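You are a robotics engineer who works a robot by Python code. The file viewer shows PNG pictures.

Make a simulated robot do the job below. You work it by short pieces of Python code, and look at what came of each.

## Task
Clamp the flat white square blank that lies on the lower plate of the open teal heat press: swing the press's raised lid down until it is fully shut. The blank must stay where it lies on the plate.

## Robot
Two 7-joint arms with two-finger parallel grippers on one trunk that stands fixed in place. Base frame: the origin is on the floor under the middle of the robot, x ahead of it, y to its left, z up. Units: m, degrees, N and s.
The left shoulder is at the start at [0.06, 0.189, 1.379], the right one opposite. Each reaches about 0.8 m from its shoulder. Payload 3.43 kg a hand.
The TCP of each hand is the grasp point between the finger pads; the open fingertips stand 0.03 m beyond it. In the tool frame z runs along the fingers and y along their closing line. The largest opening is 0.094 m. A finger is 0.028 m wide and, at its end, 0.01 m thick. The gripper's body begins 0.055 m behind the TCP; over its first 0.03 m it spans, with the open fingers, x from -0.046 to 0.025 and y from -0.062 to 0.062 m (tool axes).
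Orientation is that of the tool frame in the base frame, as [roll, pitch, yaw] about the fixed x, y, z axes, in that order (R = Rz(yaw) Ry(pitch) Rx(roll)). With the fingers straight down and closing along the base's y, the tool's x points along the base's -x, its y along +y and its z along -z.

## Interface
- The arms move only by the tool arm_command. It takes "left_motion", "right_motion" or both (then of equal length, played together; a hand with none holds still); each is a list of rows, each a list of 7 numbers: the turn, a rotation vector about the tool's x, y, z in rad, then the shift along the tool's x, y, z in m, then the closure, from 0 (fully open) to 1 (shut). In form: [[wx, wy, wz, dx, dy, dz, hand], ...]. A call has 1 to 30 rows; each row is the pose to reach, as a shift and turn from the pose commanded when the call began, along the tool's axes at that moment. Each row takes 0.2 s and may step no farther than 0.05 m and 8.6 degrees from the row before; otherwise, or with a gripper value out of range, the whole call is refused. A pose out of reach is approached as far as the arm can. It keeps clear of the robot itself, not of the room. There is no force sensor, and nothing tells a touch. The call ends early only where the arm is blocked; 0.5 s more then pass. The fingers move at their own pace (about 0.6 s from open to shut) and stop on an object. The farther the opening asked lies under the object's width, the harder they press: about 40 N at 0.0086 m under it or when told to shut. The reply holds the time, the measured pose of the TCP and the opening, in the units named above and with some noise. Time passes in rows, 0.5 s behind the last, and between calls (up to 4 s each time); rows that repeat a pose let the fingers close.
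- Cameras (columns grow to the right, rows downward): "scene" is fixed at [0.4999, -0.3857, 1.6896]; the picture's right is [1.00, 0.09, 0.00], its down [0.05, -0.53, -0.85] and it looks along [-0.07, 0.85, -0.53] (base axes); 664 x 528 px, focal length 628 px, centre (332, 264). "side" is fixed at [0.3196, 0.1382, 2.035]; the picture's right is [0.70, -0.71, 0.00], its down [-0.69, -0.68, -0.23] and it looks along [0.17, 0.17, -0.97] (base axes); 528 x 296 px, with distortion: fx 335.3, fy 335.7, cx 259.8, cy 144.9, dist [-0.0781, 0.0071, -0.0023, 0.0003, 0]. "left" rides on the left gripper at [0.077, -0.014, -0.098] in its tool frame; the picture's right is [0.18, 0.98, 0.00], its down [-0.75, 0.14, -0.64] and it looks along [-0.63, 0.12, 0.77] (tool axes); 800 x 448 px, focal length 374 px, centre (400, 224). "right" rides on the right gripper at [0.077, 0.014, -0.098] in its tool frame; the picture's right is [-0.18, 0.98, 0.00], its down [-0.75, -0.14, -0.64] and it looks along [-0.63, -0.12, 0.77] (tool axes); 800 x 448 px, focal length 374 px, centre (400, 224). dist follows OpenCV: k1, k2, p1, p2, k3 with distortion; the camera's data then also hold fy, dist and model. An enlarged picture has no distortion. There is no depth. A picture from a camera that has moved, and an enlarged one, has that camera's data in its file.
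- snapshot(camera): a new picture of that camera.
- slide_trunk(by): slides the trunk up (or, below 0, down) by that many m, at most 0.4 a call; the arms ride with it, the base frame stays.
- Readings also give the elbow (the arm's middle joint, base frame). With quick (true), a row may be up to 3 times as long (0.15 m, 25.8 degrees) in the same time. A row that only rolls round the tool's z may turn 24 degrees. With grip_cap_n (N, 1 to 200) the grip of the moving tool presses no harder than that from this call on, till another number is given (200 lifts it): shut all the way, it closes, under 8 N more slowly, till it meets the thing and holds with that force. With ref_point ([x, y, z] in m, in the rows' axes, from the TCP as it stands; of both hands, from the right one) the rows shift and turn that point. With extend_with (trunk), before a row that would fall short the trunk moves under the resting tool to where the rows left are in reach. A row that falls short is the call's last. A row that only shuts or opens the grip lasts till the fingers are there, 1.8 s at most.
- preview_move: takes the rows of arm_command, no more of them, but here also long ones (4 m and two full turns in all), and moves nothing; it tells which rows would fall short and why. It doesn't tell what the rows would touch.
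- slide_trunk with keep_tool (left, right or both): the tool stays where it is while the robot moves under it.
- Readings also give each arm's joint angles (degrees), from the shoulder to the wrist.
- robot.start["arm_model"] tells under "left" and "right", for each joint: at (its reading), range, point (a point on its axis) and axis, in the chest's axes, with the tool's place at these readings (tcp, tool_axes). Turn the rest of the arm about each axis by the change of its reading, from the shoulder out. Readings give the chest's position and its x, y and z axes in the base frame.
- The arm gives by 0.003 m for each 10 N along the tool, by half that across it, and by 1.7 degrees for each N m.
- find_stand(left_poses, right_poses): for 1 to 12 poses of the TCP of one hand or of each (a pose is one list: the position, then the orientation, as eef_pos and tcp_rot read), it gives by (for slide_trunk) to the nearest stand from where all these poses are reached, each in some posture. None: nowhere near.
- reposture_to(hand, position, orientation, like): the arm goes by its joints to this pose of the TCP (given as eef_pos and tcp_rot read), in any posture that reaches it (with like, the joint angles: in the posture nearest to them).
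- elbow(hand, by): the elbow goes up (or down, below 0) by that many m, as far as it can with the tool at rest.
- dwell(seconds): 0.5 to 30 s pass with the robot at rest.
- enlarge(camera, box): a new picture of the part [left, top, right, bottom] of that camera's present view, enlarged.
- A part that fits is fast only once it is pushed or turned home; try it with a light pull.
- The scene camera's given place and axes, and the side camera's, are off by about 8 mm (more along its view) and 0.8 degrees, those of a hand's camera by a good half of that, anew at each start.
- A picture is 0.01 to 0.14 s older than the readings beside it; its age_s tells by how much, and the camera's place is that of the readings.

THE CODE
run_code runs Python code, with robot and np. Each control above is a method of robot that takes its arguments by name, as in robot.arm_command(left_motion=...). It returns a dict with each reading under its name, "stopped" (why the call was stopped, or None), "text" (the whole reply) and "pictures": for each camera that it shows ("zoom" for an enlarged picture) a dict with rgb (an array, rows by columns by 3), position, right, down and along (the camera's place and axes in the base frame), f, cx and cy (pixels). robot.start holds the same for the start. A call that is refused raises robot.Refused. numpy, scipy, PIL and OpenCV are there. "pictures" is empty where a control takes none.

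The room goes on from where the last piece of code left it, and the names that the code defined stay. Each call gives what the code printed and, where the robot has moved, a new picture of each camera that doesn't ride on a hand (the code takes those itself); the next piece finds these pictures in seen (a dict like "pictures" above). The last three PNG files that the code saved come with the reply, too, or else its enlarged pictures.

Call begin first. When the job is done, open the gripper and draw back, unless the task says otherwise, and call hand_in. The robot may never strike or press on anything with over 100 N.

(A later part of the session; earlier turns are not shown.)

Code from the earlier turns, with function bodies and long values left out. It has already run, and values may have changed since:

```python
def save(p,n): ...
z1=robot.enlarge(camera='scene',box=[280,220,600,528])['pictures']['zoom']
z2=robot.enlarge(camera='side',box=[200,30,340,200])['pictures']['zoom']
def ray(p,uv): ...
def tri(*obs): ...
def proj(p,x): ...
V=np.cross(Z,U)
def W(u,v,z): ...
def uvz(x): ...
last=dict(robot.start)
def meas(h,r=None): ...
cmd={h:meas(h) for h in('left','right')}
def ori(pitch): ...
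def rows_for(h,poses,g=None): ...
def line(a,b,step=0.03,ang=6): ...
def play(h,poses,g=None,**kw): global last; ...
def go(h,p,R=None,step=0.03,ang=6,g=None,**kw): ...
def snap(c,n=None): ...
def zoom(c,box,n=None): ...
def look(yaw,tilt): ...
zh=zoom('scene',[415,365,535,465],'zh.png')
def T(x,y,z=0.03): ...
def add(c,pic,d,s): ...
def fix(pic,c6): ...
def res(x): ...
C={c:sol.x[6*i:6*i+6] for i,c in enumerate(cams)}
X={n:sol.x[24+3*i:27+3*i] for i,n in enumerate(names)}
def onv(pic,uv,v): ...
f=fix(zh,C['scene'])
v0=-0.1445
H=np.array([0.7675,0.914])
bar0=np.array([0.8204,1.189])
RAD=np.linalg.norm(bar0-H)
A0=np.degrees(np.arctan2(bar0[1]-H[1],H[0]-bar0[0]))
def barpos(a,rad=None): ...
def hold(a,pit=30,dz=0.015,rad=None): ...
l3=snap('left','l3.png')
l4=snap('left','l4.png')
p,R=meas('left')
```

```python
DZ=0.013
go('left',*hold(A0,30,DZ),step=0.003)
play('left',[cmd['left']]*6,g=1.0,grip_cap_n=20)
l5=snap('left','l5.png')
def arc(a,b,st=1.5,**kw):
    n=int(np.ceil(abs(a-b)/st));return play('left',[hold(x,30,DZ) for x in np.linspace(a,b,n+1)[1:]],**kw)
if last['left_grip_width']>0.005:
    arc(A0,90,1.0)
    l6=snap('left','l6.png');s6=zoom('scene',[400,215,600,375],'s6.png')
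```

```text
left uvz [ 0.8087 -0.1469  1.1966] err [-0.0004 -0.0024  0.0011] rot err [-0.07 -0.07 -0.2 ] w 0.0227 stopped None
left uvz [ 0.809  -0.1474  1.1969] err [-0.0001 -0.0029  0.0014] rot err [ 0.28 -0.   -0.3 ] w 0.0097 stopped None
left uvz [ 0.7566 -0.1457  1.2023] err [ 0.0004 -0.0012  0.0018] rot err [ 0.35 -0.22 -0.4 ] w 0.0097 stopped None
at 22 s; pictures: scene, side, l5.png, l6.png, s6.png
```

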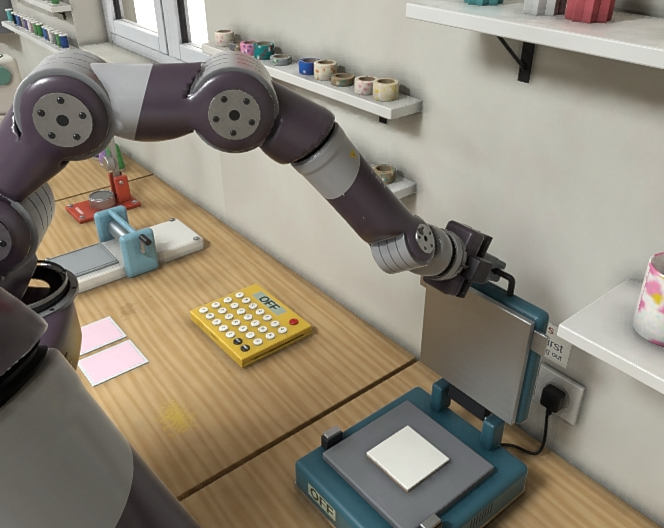

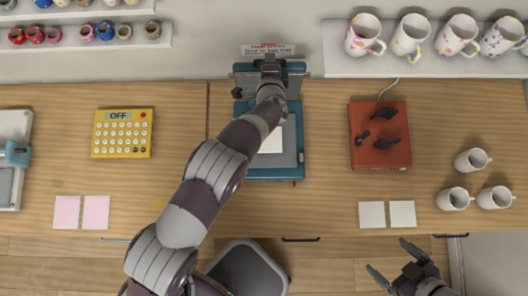

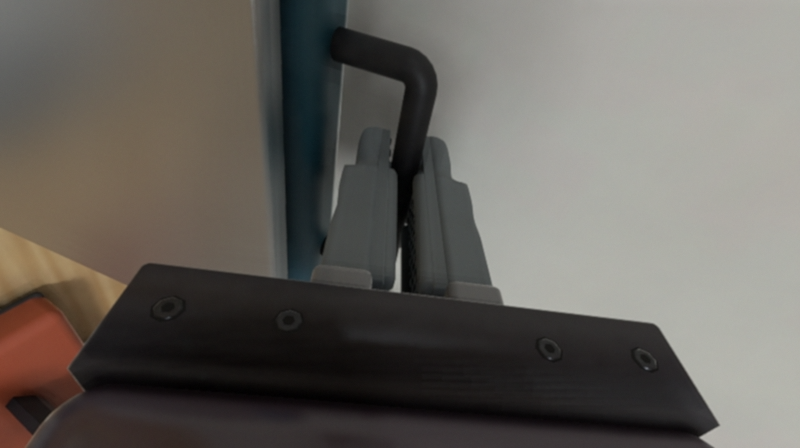

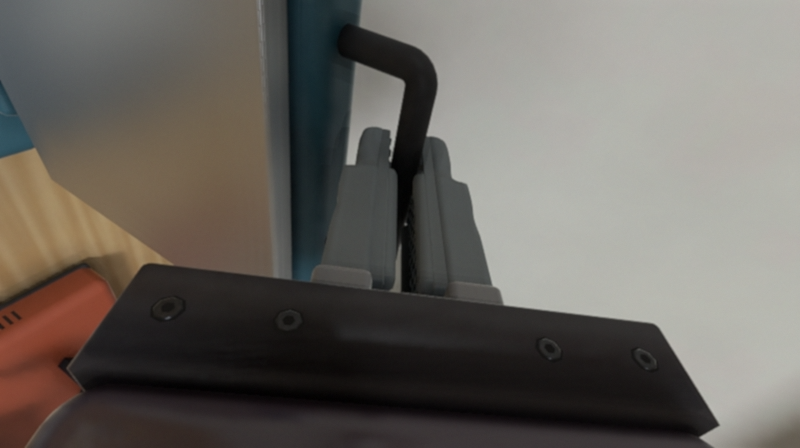

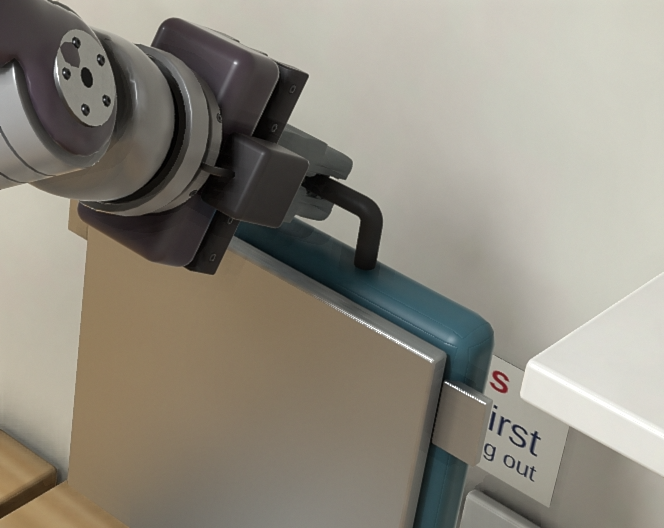

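```python
RAD+=0.001
arc(90,75);arc(75,60)
l7=snap('left','l7.png');s7=zoom('scene',[470,270,600,390],'s7.png');r7=zoom('right',[300,150,480,300],'r7.png')
```

```text
left uvz [ 0.6845 -0.1471  1.1939] err [ 0.001  -0.0026  0.0019] rot err [ 0.35 -0.36 -0.3 ] w 0.0097 stopped None
left uvz [ 0.6138 -0.1478  1.166 ] err [-0.0019 -0.0033  0.0021] rot err [ 0.35 -0.5  -0.4 ] w 0.0097 stopped None
at 27 s; pictures: scene, side, l7.png, s7.png, r7.png
```

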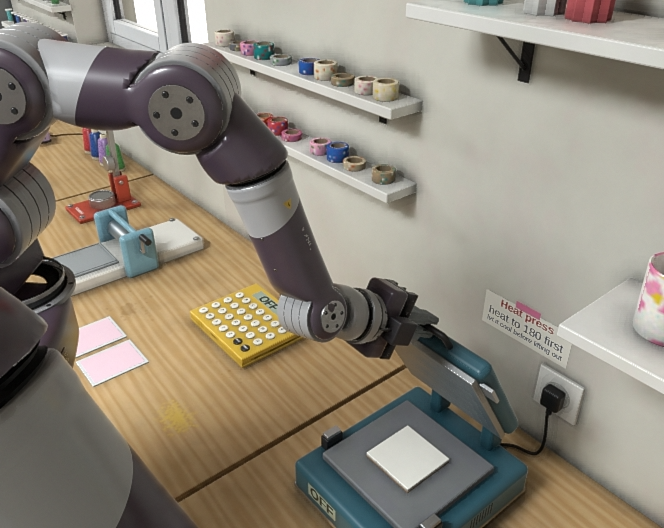

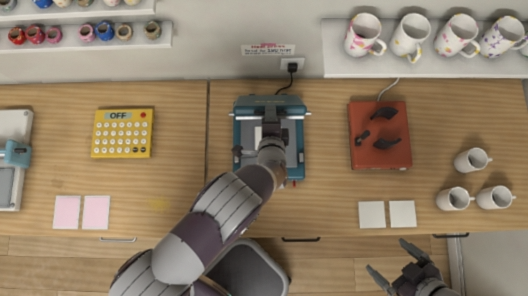

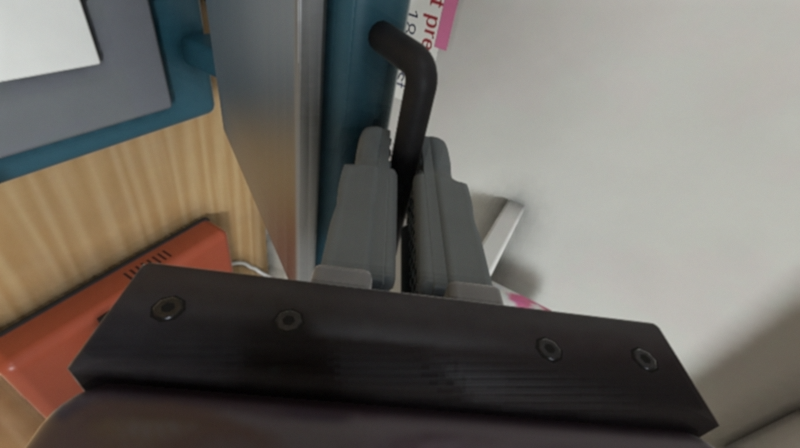

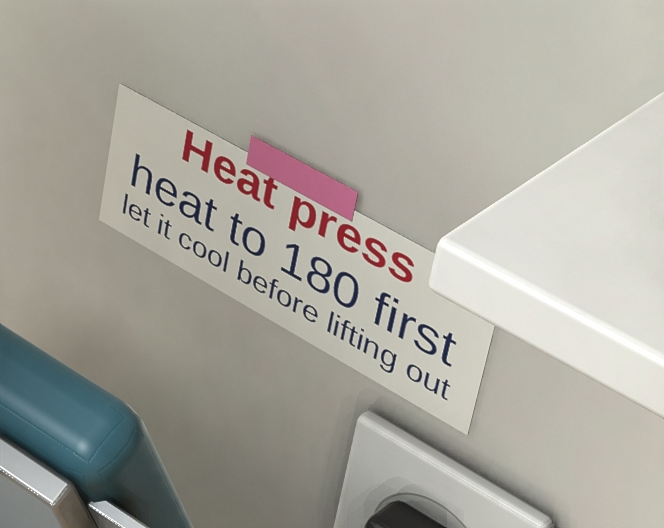

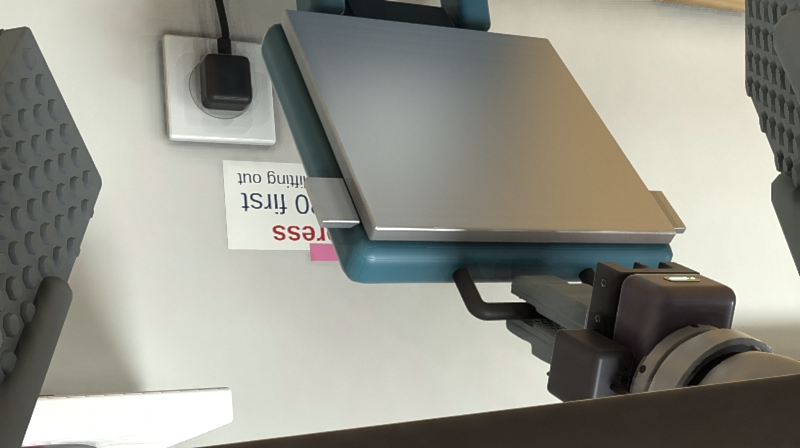

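```python
H=np.array([0.7655,0.914]);RAD=0.2818;v0=-0.146
def rep():
    p,R=meas('left');b=uvz(p+R.apply([0,0,DZ]));d=np.array([H[0]-b[0],b[2]-H[1]])
    print('  bar',b,'rad',np.linalg.norm(d).round(4),'ang',np.degrees(np.arctan2(d[1],d[0])).round(2),last['left_joint angles'])
print(robot.preview_move(left_motion=rows_for('left',[hold(a,30,DZ) for a in [50,40,30,20,10,0,-2]]))['text'])
arc(60,46);rep();arc(46,33);rep();arc(33,20);rep()
l8=snap('left','l8.png');s8=zoom('scene',[280,360,560,528],'s8.png');r8=zoom('right',[310,0,560,200],'r8.png')
```

```text
every row is in reach
left uvz [ 0.5582 -0.1469  1.1257] err [-0.0003 -0.0009  0.0025] rot err [ 0.28 -0.57 -0.1 ] w 0.0097 stopped None
  bar [ 0.5695 -0.147   1.1193] rad 0.2838 ang 46.33 [-4.8, 29.1, 61.9, 79.9, -126.2, 54.9, 81.8]
left uvz [ 0.5154 -0.1475  1.0751] err [-0.0025 -0.0015  0.0011] rot err [-0.   -0.28 -0.1 ] w 0.0098 stopped None
  bar [ 0.5267 -0.1475  1.0686] rad 0.2845 ang 32.93 [-11.0, 26.3, 81.7, 63.1, -119.9, 55.6, 81.4]
left uvz [ 0.4881 -0.1479  1.0175] err [-0.0013 -0.0019  0.0006] rot err [ 0.14 -0.43 -0.1 ] w 0.0098 stopped None
  bar [ 0.4994 -0.148   1.0111] rad 0.2832 ang 20.04 [-15.9, 33.0, 94.1, 42.8, -114.0, 55.8, 79.8]
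at 34 s; pictures: scene, side, l8.png, s8.png, r8.png
```

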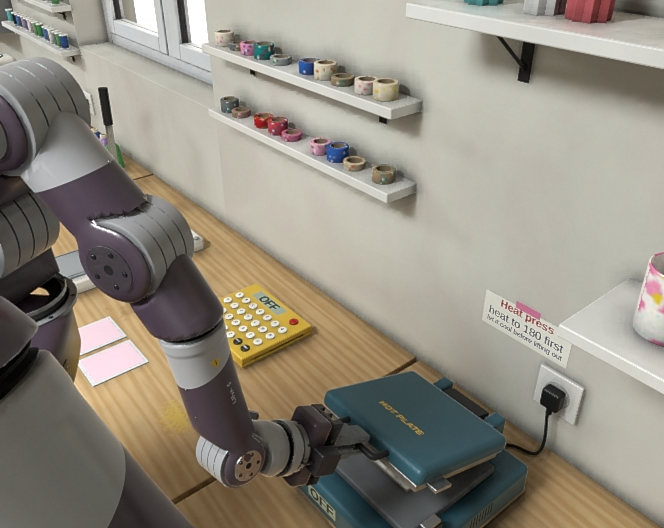

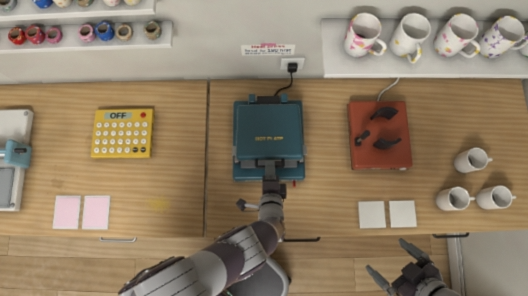

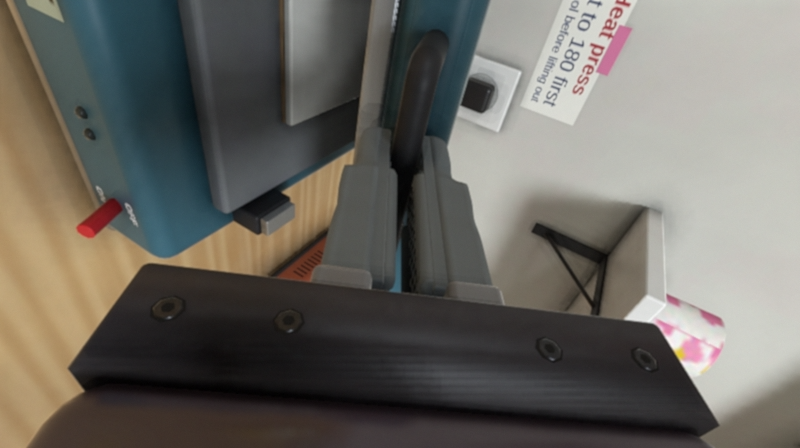

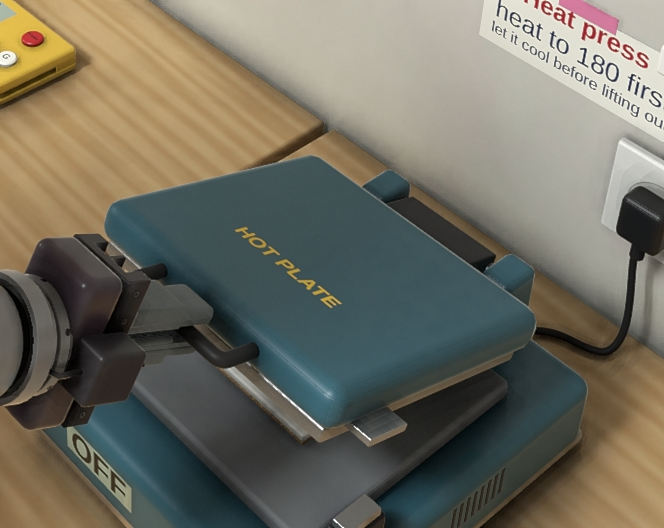

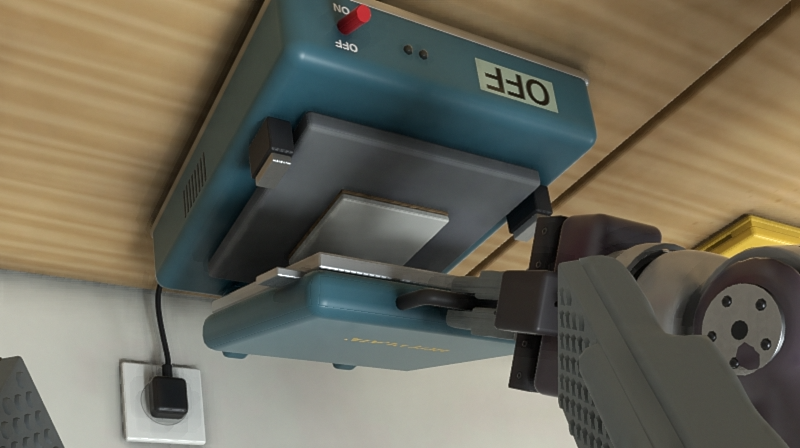

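```python
RAD=0.2828;v0=-0.147
aa=np.linspace(20,6,13)[1:];pp=np.linspace(30,38,13)[1:]
ps=[hold(a,p,DZ) for a,p in zip(aa,pp)]
t=robot.preview_move(left_motion=rows_for('left',ps+[hold(0,38,DZ),hold(-2,38,DZ)]))['text'];print(t)
if 'every row' in t:
    play('left',ps);rep()
    l9=snap('left','l9.png');s9=zoom('scene',[300,400,540,528],'s9.png');r9=zoom('right',[330,20,520,140],'r9.png')
```

```text
every row is in reach
left uvz [ 0.4736 -0.1465  0.9517] err [-0.0004  0.0005  0.0001] rot err [-0.21 -0.35  0.2 ] w 0.0098 stopped None
  bar [ 0.4839 -0.1465  0.9437] rad 0.2832 ang 6.02 [-15.9, 48.1, 85.5, 40.2, -115.1, 49.3, 83.4]
at 37 s; pictures: scene, side, l9.png, s9.png, r9.png
```

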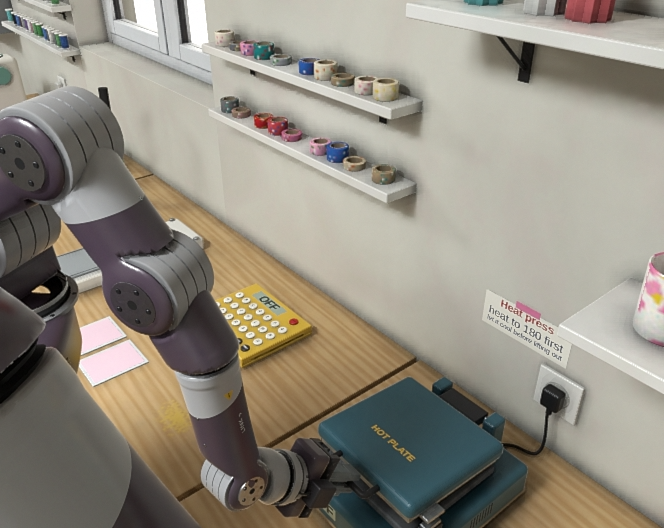

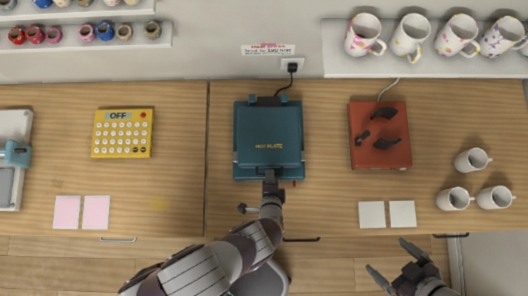

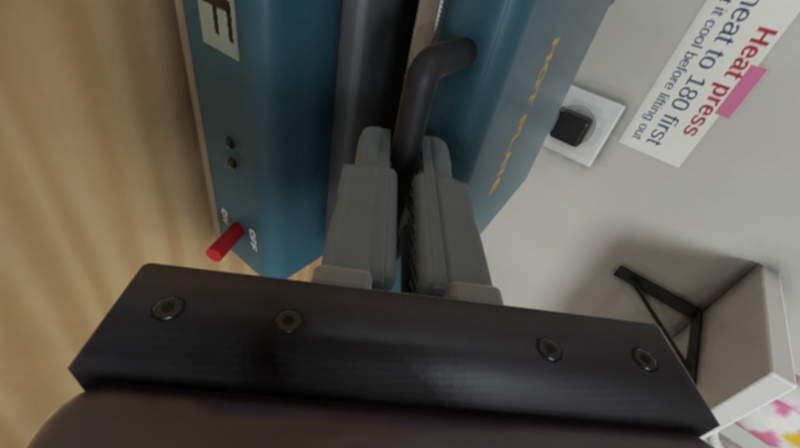

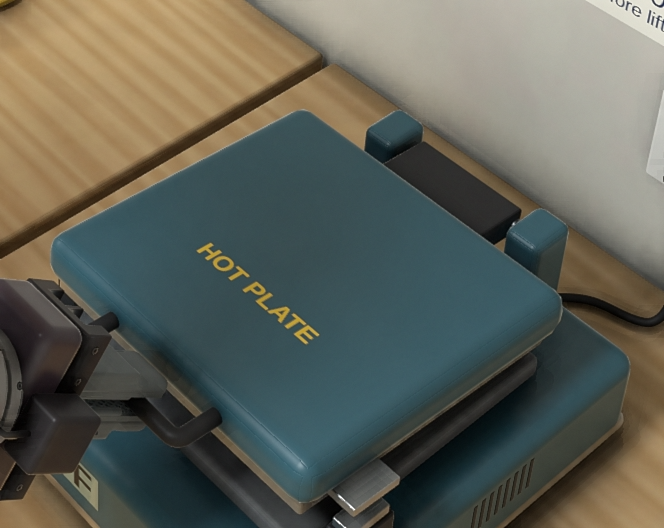

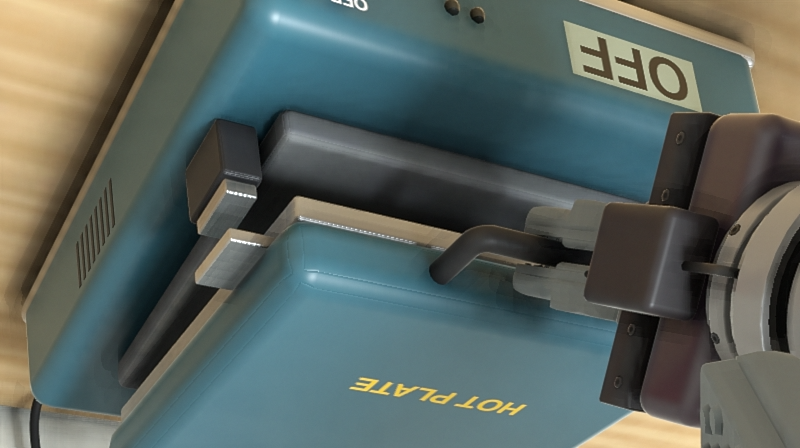

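```python
cur=6
def down(b):
    global cur
    n=int(np.ceil(abs(cur-b)/0.4));play('left',[hold(x,38,DZ) for x in np.linspace(cur,b,n+1)[1:]]);cur=b;rep()
down(3.5);ra1=zoom('right',[350,35,450,105],'ra1.png')
down(2.0);ra2=zoom('right',[350,35,450,105],'ra2.png')
down(0.8);ra3=zoom('right',[350,35,450,105],'ra3.png')
```

```text
left uvz [ 0.4727 -0.1486  0.9359] err [-0.0003 -0.0016 -0.0034] rot err [-0.35 -0.07  0.2 ] w 0.0097 stopped None
  bar [ 0.4829 -0.1486  0.9279] rad 0.2829 ang 2.81 [-15.9, 52.5, 83.8, 37.7, -115.1, 49.1, 83.6]
left uvz [ 0.4714 -0.1481  0.9321] err [-0.0012 -0.0011  0.0002] rot err [-0.35 -0.21  0.3 ] w 0.0097 stopped None
  bar [ 0.4817 -0.1481  0.9241] rad 0.284 ang 2.03 [-16.0, 54.5, 82.9, 36.6, -114.9, 49.3, 83.5]
left uvz [ 0.4704 -0.1469  0.9311] err [-0.002   0.0001  0.0051] rot err [ 0.14 -0.42  0.5 ] w 0.0097 stopped None
  bar [ 0.4807 -0.1468  0.9232] rad 0.2849 ang 1.84 [-16.2, 55.7, 82.2, 35.9, -114.5, 49.7, 83.3]
at 41 s; pictures: scene, side, ra1.png, ra2.png, ra3.png
```

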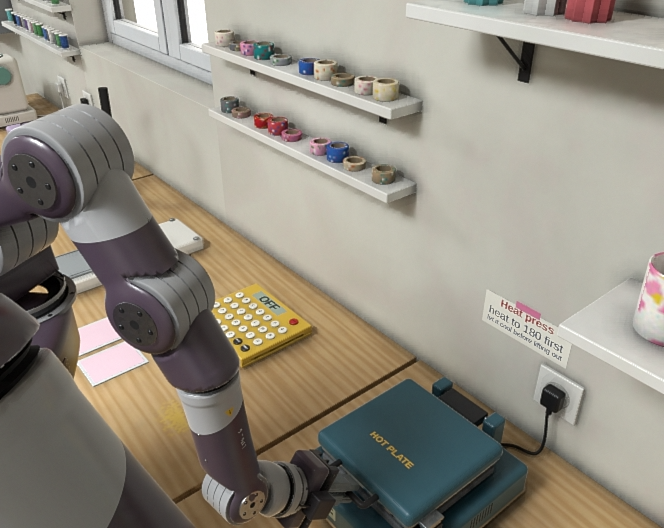

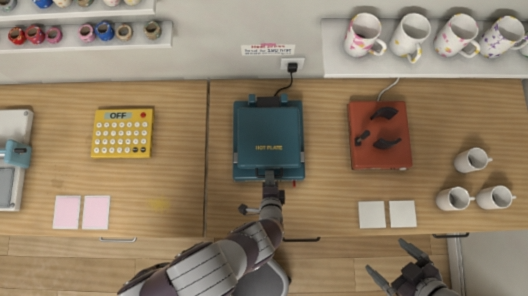

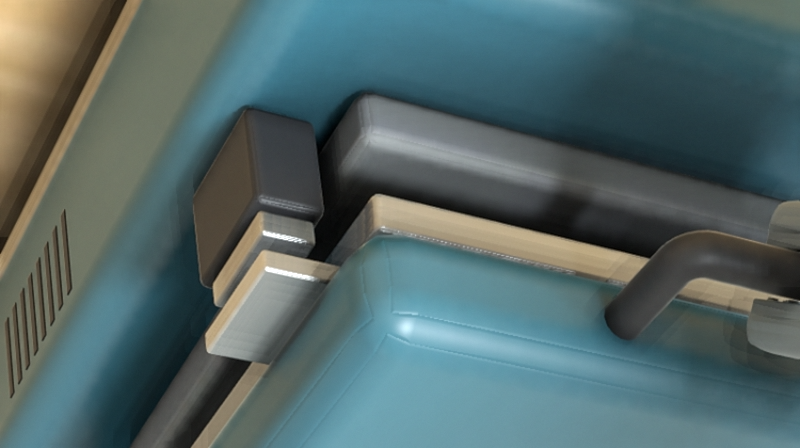

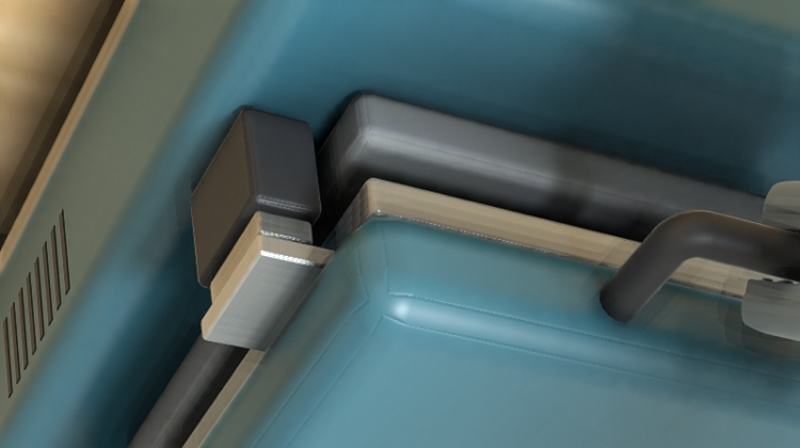

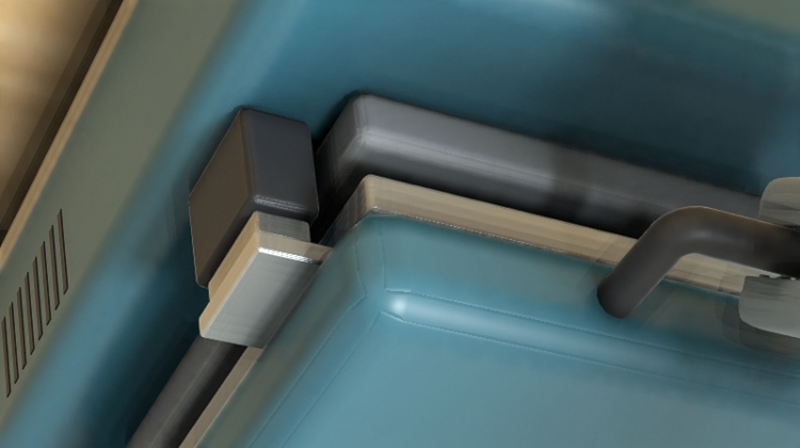

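```python
rb1=zoom('right',[365,52,415,92],'rb1.png')
down(0.5);rb2=zoom('right',[365,52,415,92],'rb2.png')
down(1.85);rb3=zoom('right',[365,52,415,92],'rb3.png')
```

```text
left uvz [ 0.4704 -0.147   0.9309] err [-0.0021  0.      0.0064] rot err [ 0.42 -0.57  0.4 ] w 0.0097 stopped None
  bar [ 0.4807 -0.1469  0.923 ] rad 0.2849 ang 1.81 [-16.5, 56.0, 82.1, 35.8, -114.1, 50.0, 83.2]
left uvz [ 0.4705 -0.147   0.9314] err [-0.0021  0.      0.0003] rot err [-0.14 -0.28  0.4 ] w 0.0097 stopped None
  bar [ 0.4808 -0.1469  0.9234] rad 0.2849 ang 1.89 [-16.3, 54.9, 82.7, 36.4, -114.5, 49.5, 83.4]
at 42 s; pictures: scene, side, rb1.png, rb2.png, rb3.png
```

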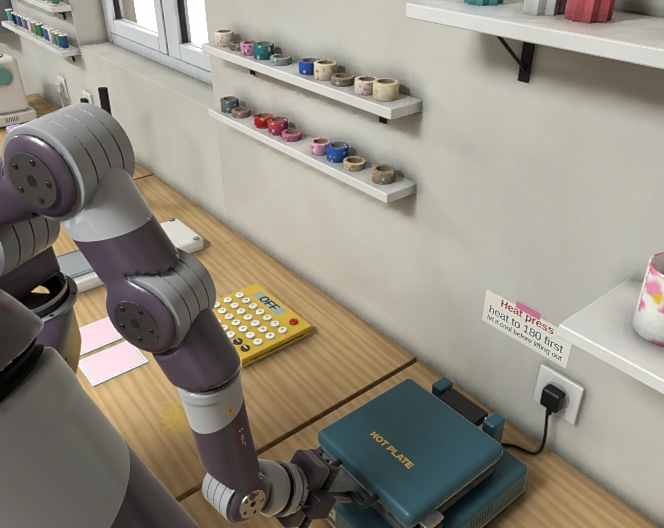

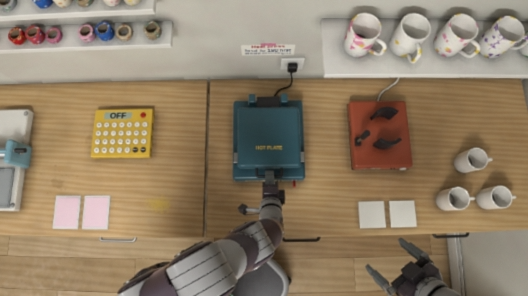

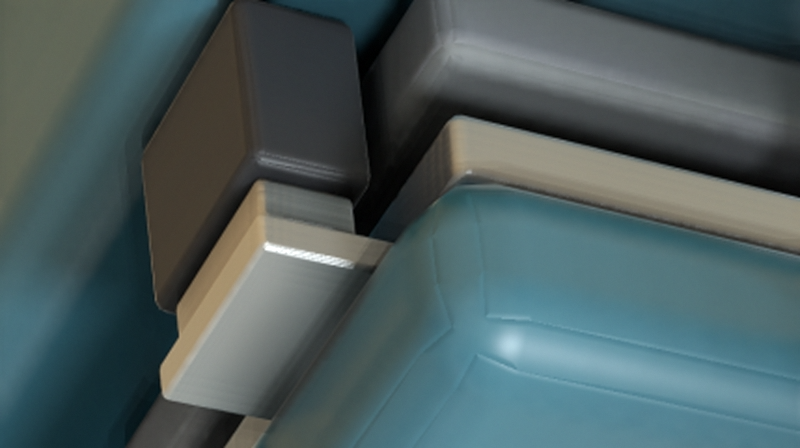

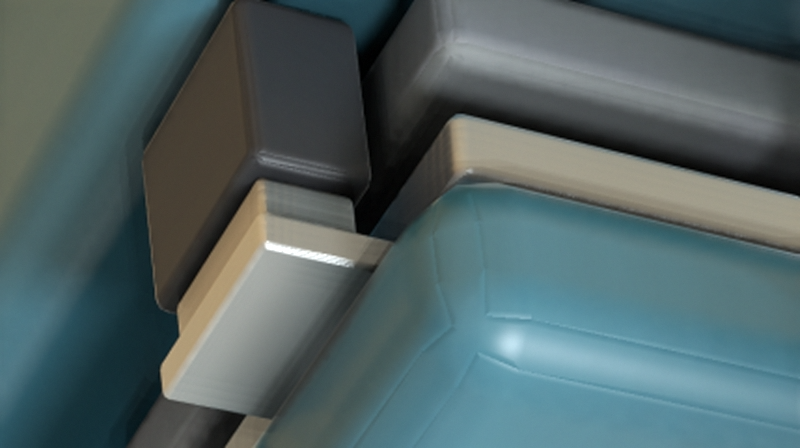

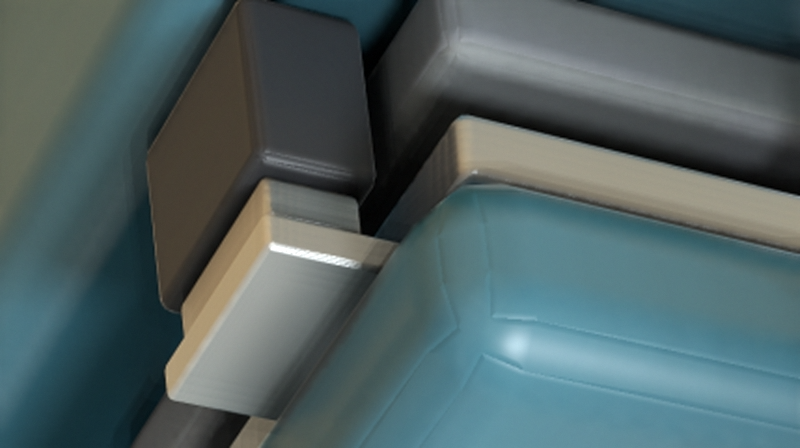

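```python
play('left',[cmd['left']]*4,g=0.79)
p,R=cmd['left']
go('left',p+R.apply([0,0,-0.03]),step=0.006)
go('left',p+R.apply([0,0,-0.07]),step=0.012)
play('left',[cmd['left']]*3,g=0.0)
la=snap('left','la.png');rb4=zoom('right',[365,52,415,92],'rb4.png');r10=zoom('right',[310,0,540,180],'r10.png')
```

```text
left uvz [ 0.4704 -0.1478  0.9314] err [-0.0022 -0.0008  0.0003] rot err [-0.07 -0.07 -0.2 ] w 0.0197 stopped None
left uvz [ 0.4462 -0.1454  0.9517] err [-0.0028  0.0016  0.0021] rot err [-0.14 -0.14 -0.2 ] w 0.0197 stopped None
left uvz [ 0.4163 -0.1489  0.9742] err [-0.0012 -0.0019 -0.    ] rot err [-0.14 -0.14 -0.2 ] w 0.0197 stopped None
left uvz [ 0.4172 -0.1494  0.9754] err [-0.0002 -0.0024  0.0012] rot err [-0.07 -0.07 -0.2 ] w 0.0935 stopped None
at 48 s; pictures: scene, side, la.png, rb4.png, r10.png
```

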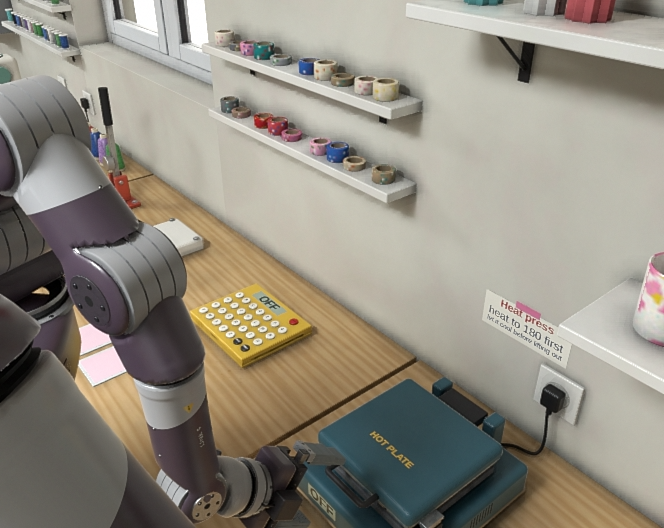

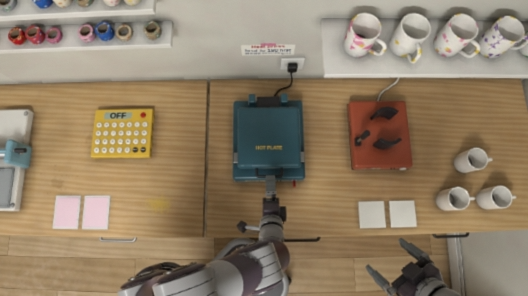

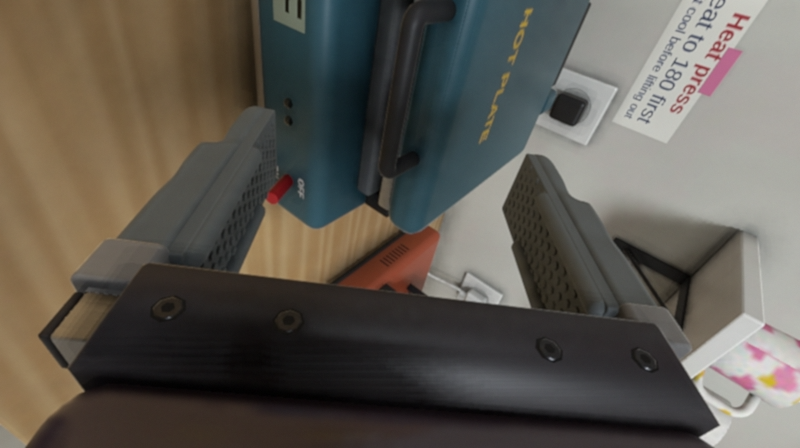

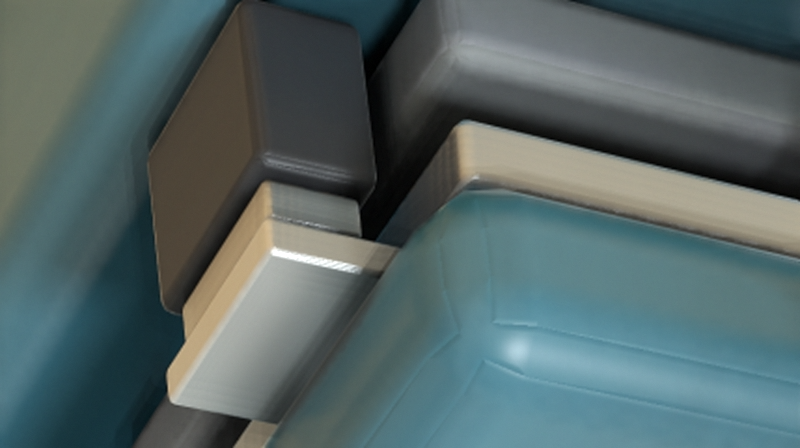

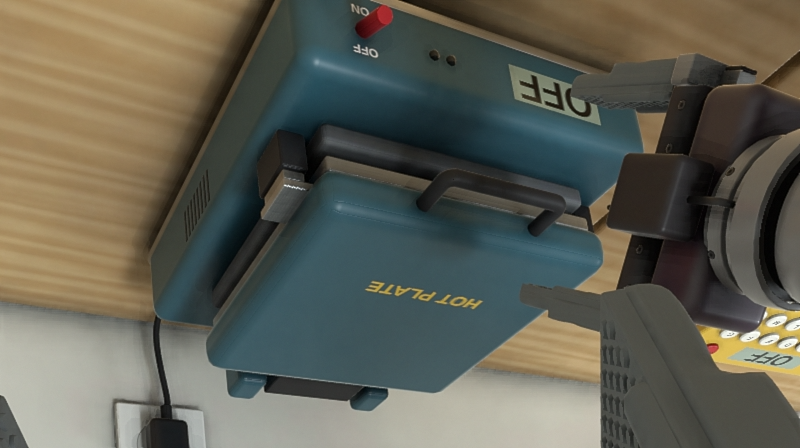

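```python
a=(W(0.40,-0.13,1.08),ori(50));b=(W(0.42,0.06,1.22),ori(65))
ps=line(cmd['left'],a,0.025,4)+line(a,b,0.025,4)
t=robot.preview_move(left_motion=rows_for('left',ps))['text'];print(t)
if 'every row' in t: play('left',ps)
for u,v,yaw in[(0.36,-0.30,72),(0.38,-0.24,62)]:
    R=look(yaw,66);cam=W(u-0.12,v,0.8885);p=cam-R.apply([0.077,0.014,-0.098])
    print(uvz(p),robot.preview_move(right_motion=rows_for('right',line(cmd['right'],(p,R),0.03,6)))['text'])
print('table',uvz(tri((fix(z1,C['scene']),(292,240)),(fix(z2,C['side']),(157,88)))[0]))
```

```text
every row is in reach
left uvz [0.4209 0.06   1.2197] err [ 0.0009 -0.     -0.0003] rot err [-0.07  0.07 -0.2 ] w 0.0935 stopped None
[ 0.3538 -0.257   0.919 ] every row is in reach
[ 0.3795 -0.2174  0.919 ] every row is in reach
table [0.8945 0.0937 0.7947]
at 52 s; pictures: scene, side
```

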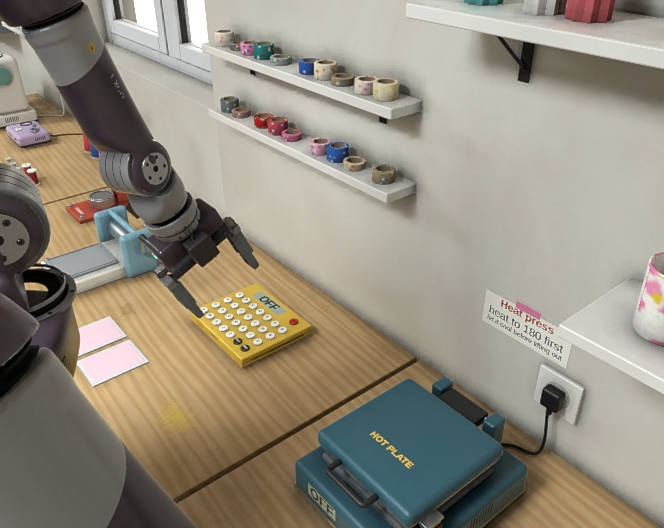

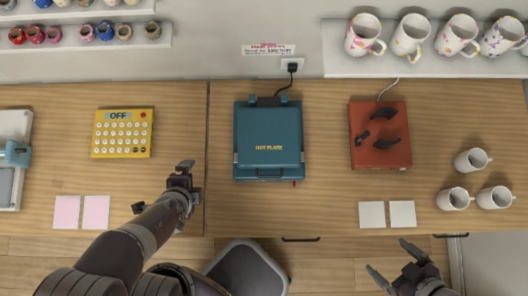

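```python
back=cmd['right']
R=look(68,66);cam=W(0.24,-0.28,0.8885);p=cam-R.apply([0.077,0.014,-0.098])
go('right',p+[0,0,0.06],R,step=0.025,ang=4)
go('right',p,R,step=0.012)
rg=snap('right','rg.png');f=fix(rg,C['right']);print(uvz(f['position']))
c=proj(f,X['bl_FL']/2+X['bl_FR']/2);print(c)
rz=zoom('right',[int(c[0]-110),max(0,int(c[1]-60)),int(c[0]+110),max(0,int(c[1]-60))+123],'rz.png')
for n in('bl_FL','bl_FR','bl_BR'): print(n,proj(fix(rz,C['right']),X[n]))
```

```text
right uvz [ 0.3542 -0.2429  0.9764] err [-0.0023  0.0022 -0.0026] rot err [-0.17  0.38 -0.16] w 0.0942 stopped None
right uvz [ 0.3543 -0.2454  0.9185] err [-0.0022 -0.0004 -0.0005] rot err [0.   0.26 0.05] w 0.0942 stopped None
[ 0.232  -0.2789  0.89  ]
[412.0575 119.5896]
bl_FL [562.6687 189.6578]
bl_FR [226.583  253.8927]
bl_BR [159.6731 271.4279]
at 57 s; pictures: scene, side, rg.png, rz.png
```

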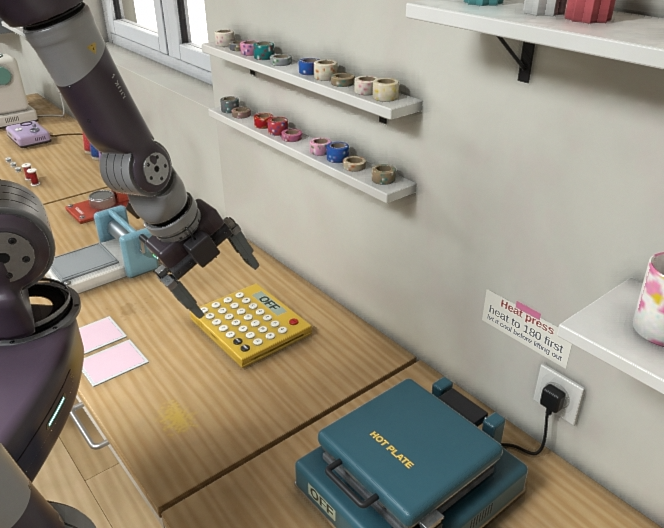

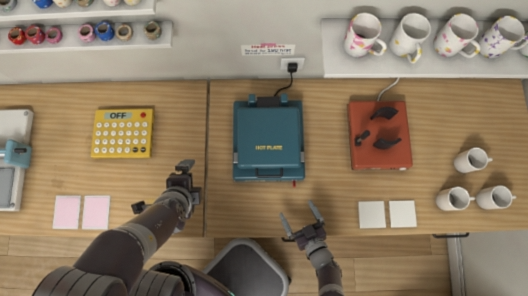

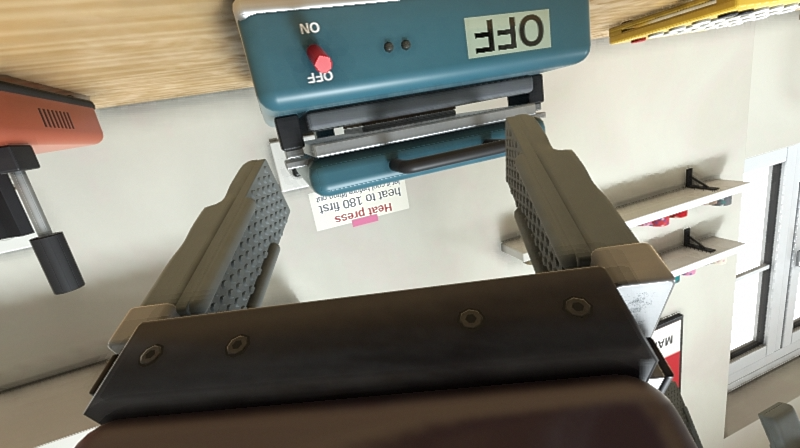

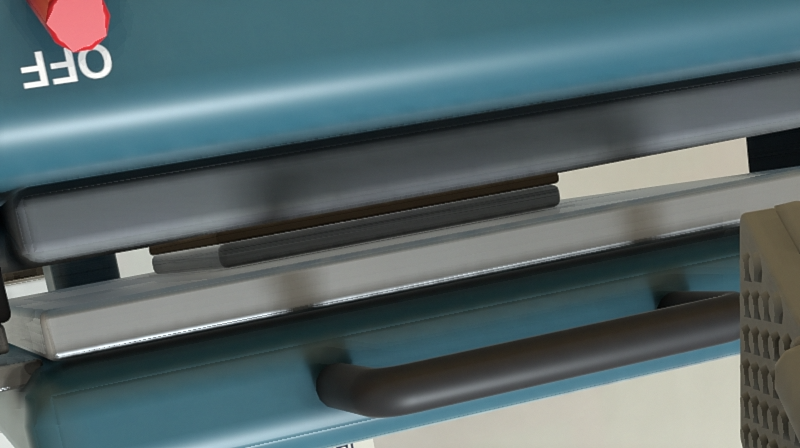

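```python
go('right',p+[0,0,0.0065],R,step=0.003)
rz2=zoom('right',[330,85,480,169],'rz2.png');print(uvz(fix(rz2,C['right'])['position']))
go('right',p+[0,0,0.08],R,step=0.02)
go('right',*back,step=0.03,ang=4)
robot.dwell(seconds=3)
rf=zoom('right',[310,0,540,180],'rf.png');sf=zoom('scene',[280,350,560,528],'sf.png')
```

```text
right uvz [ 0.354  -0.2452  0.9238] err [-0.0025 -0.0002 -0.0017] rot err [-0.06  0.38  0.03] w 0.0942 stopped None
[ 0.231  -0.2778  0.8981]
right uvz [ 0.357  -0.2451  0.998 ] err [ 0.0005 -0.0001 -0.001 ] rot err [-0.08  0.34 -0.06] w 0.0942 stopped None
right uvz [ 0.2339 -0.4317  1.2212] err [-0.0017 -0.0016  0.0012] rot err [-0.04  0.34 -0.37] w 0.0942 stopped None
at 65 s; pictures: scene, side, rz2.png, rf.png, sf.png
```

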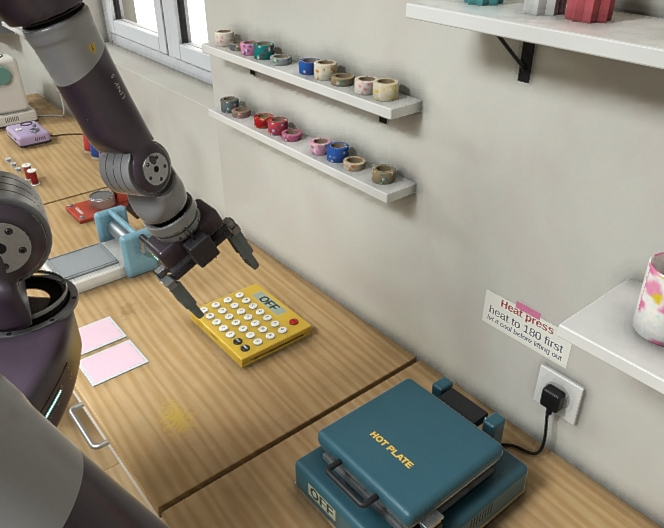

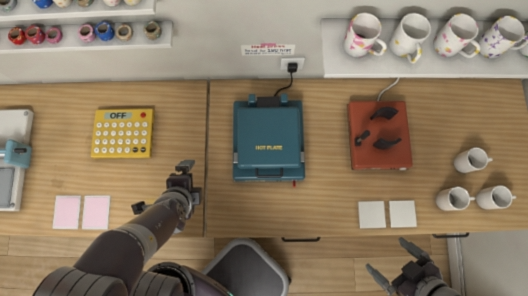

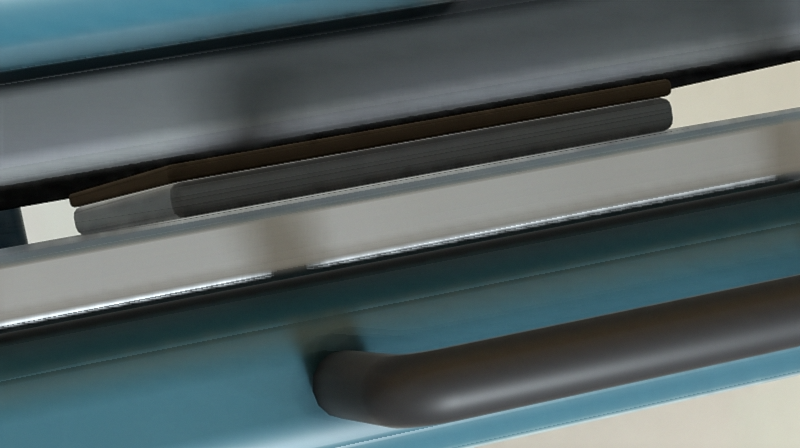

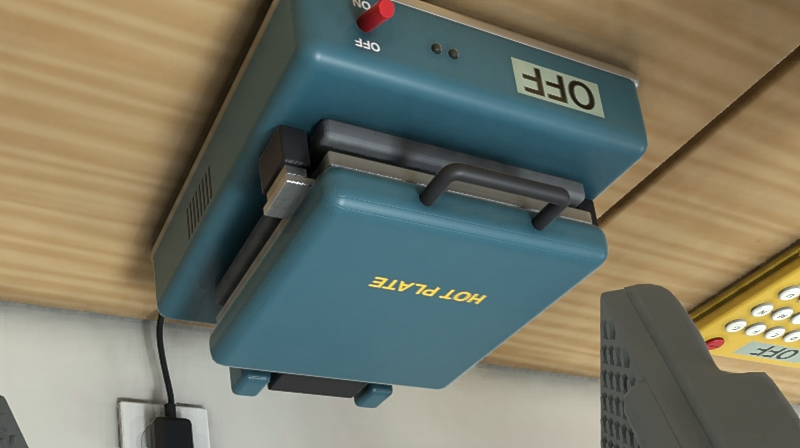

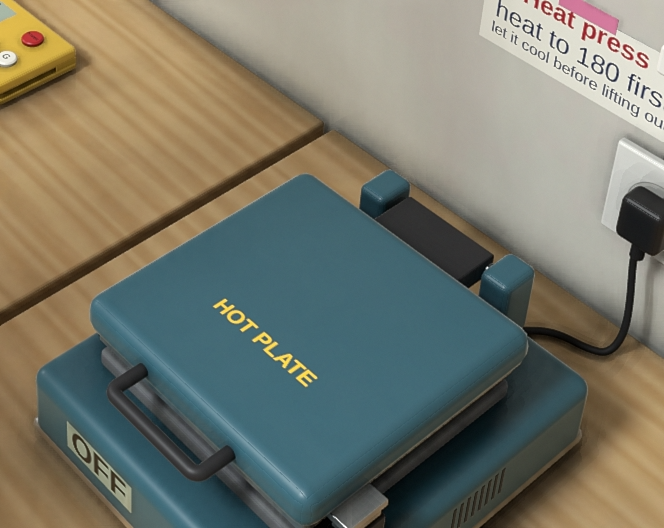

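Request:
hand_in()

```text
Handed in.
```

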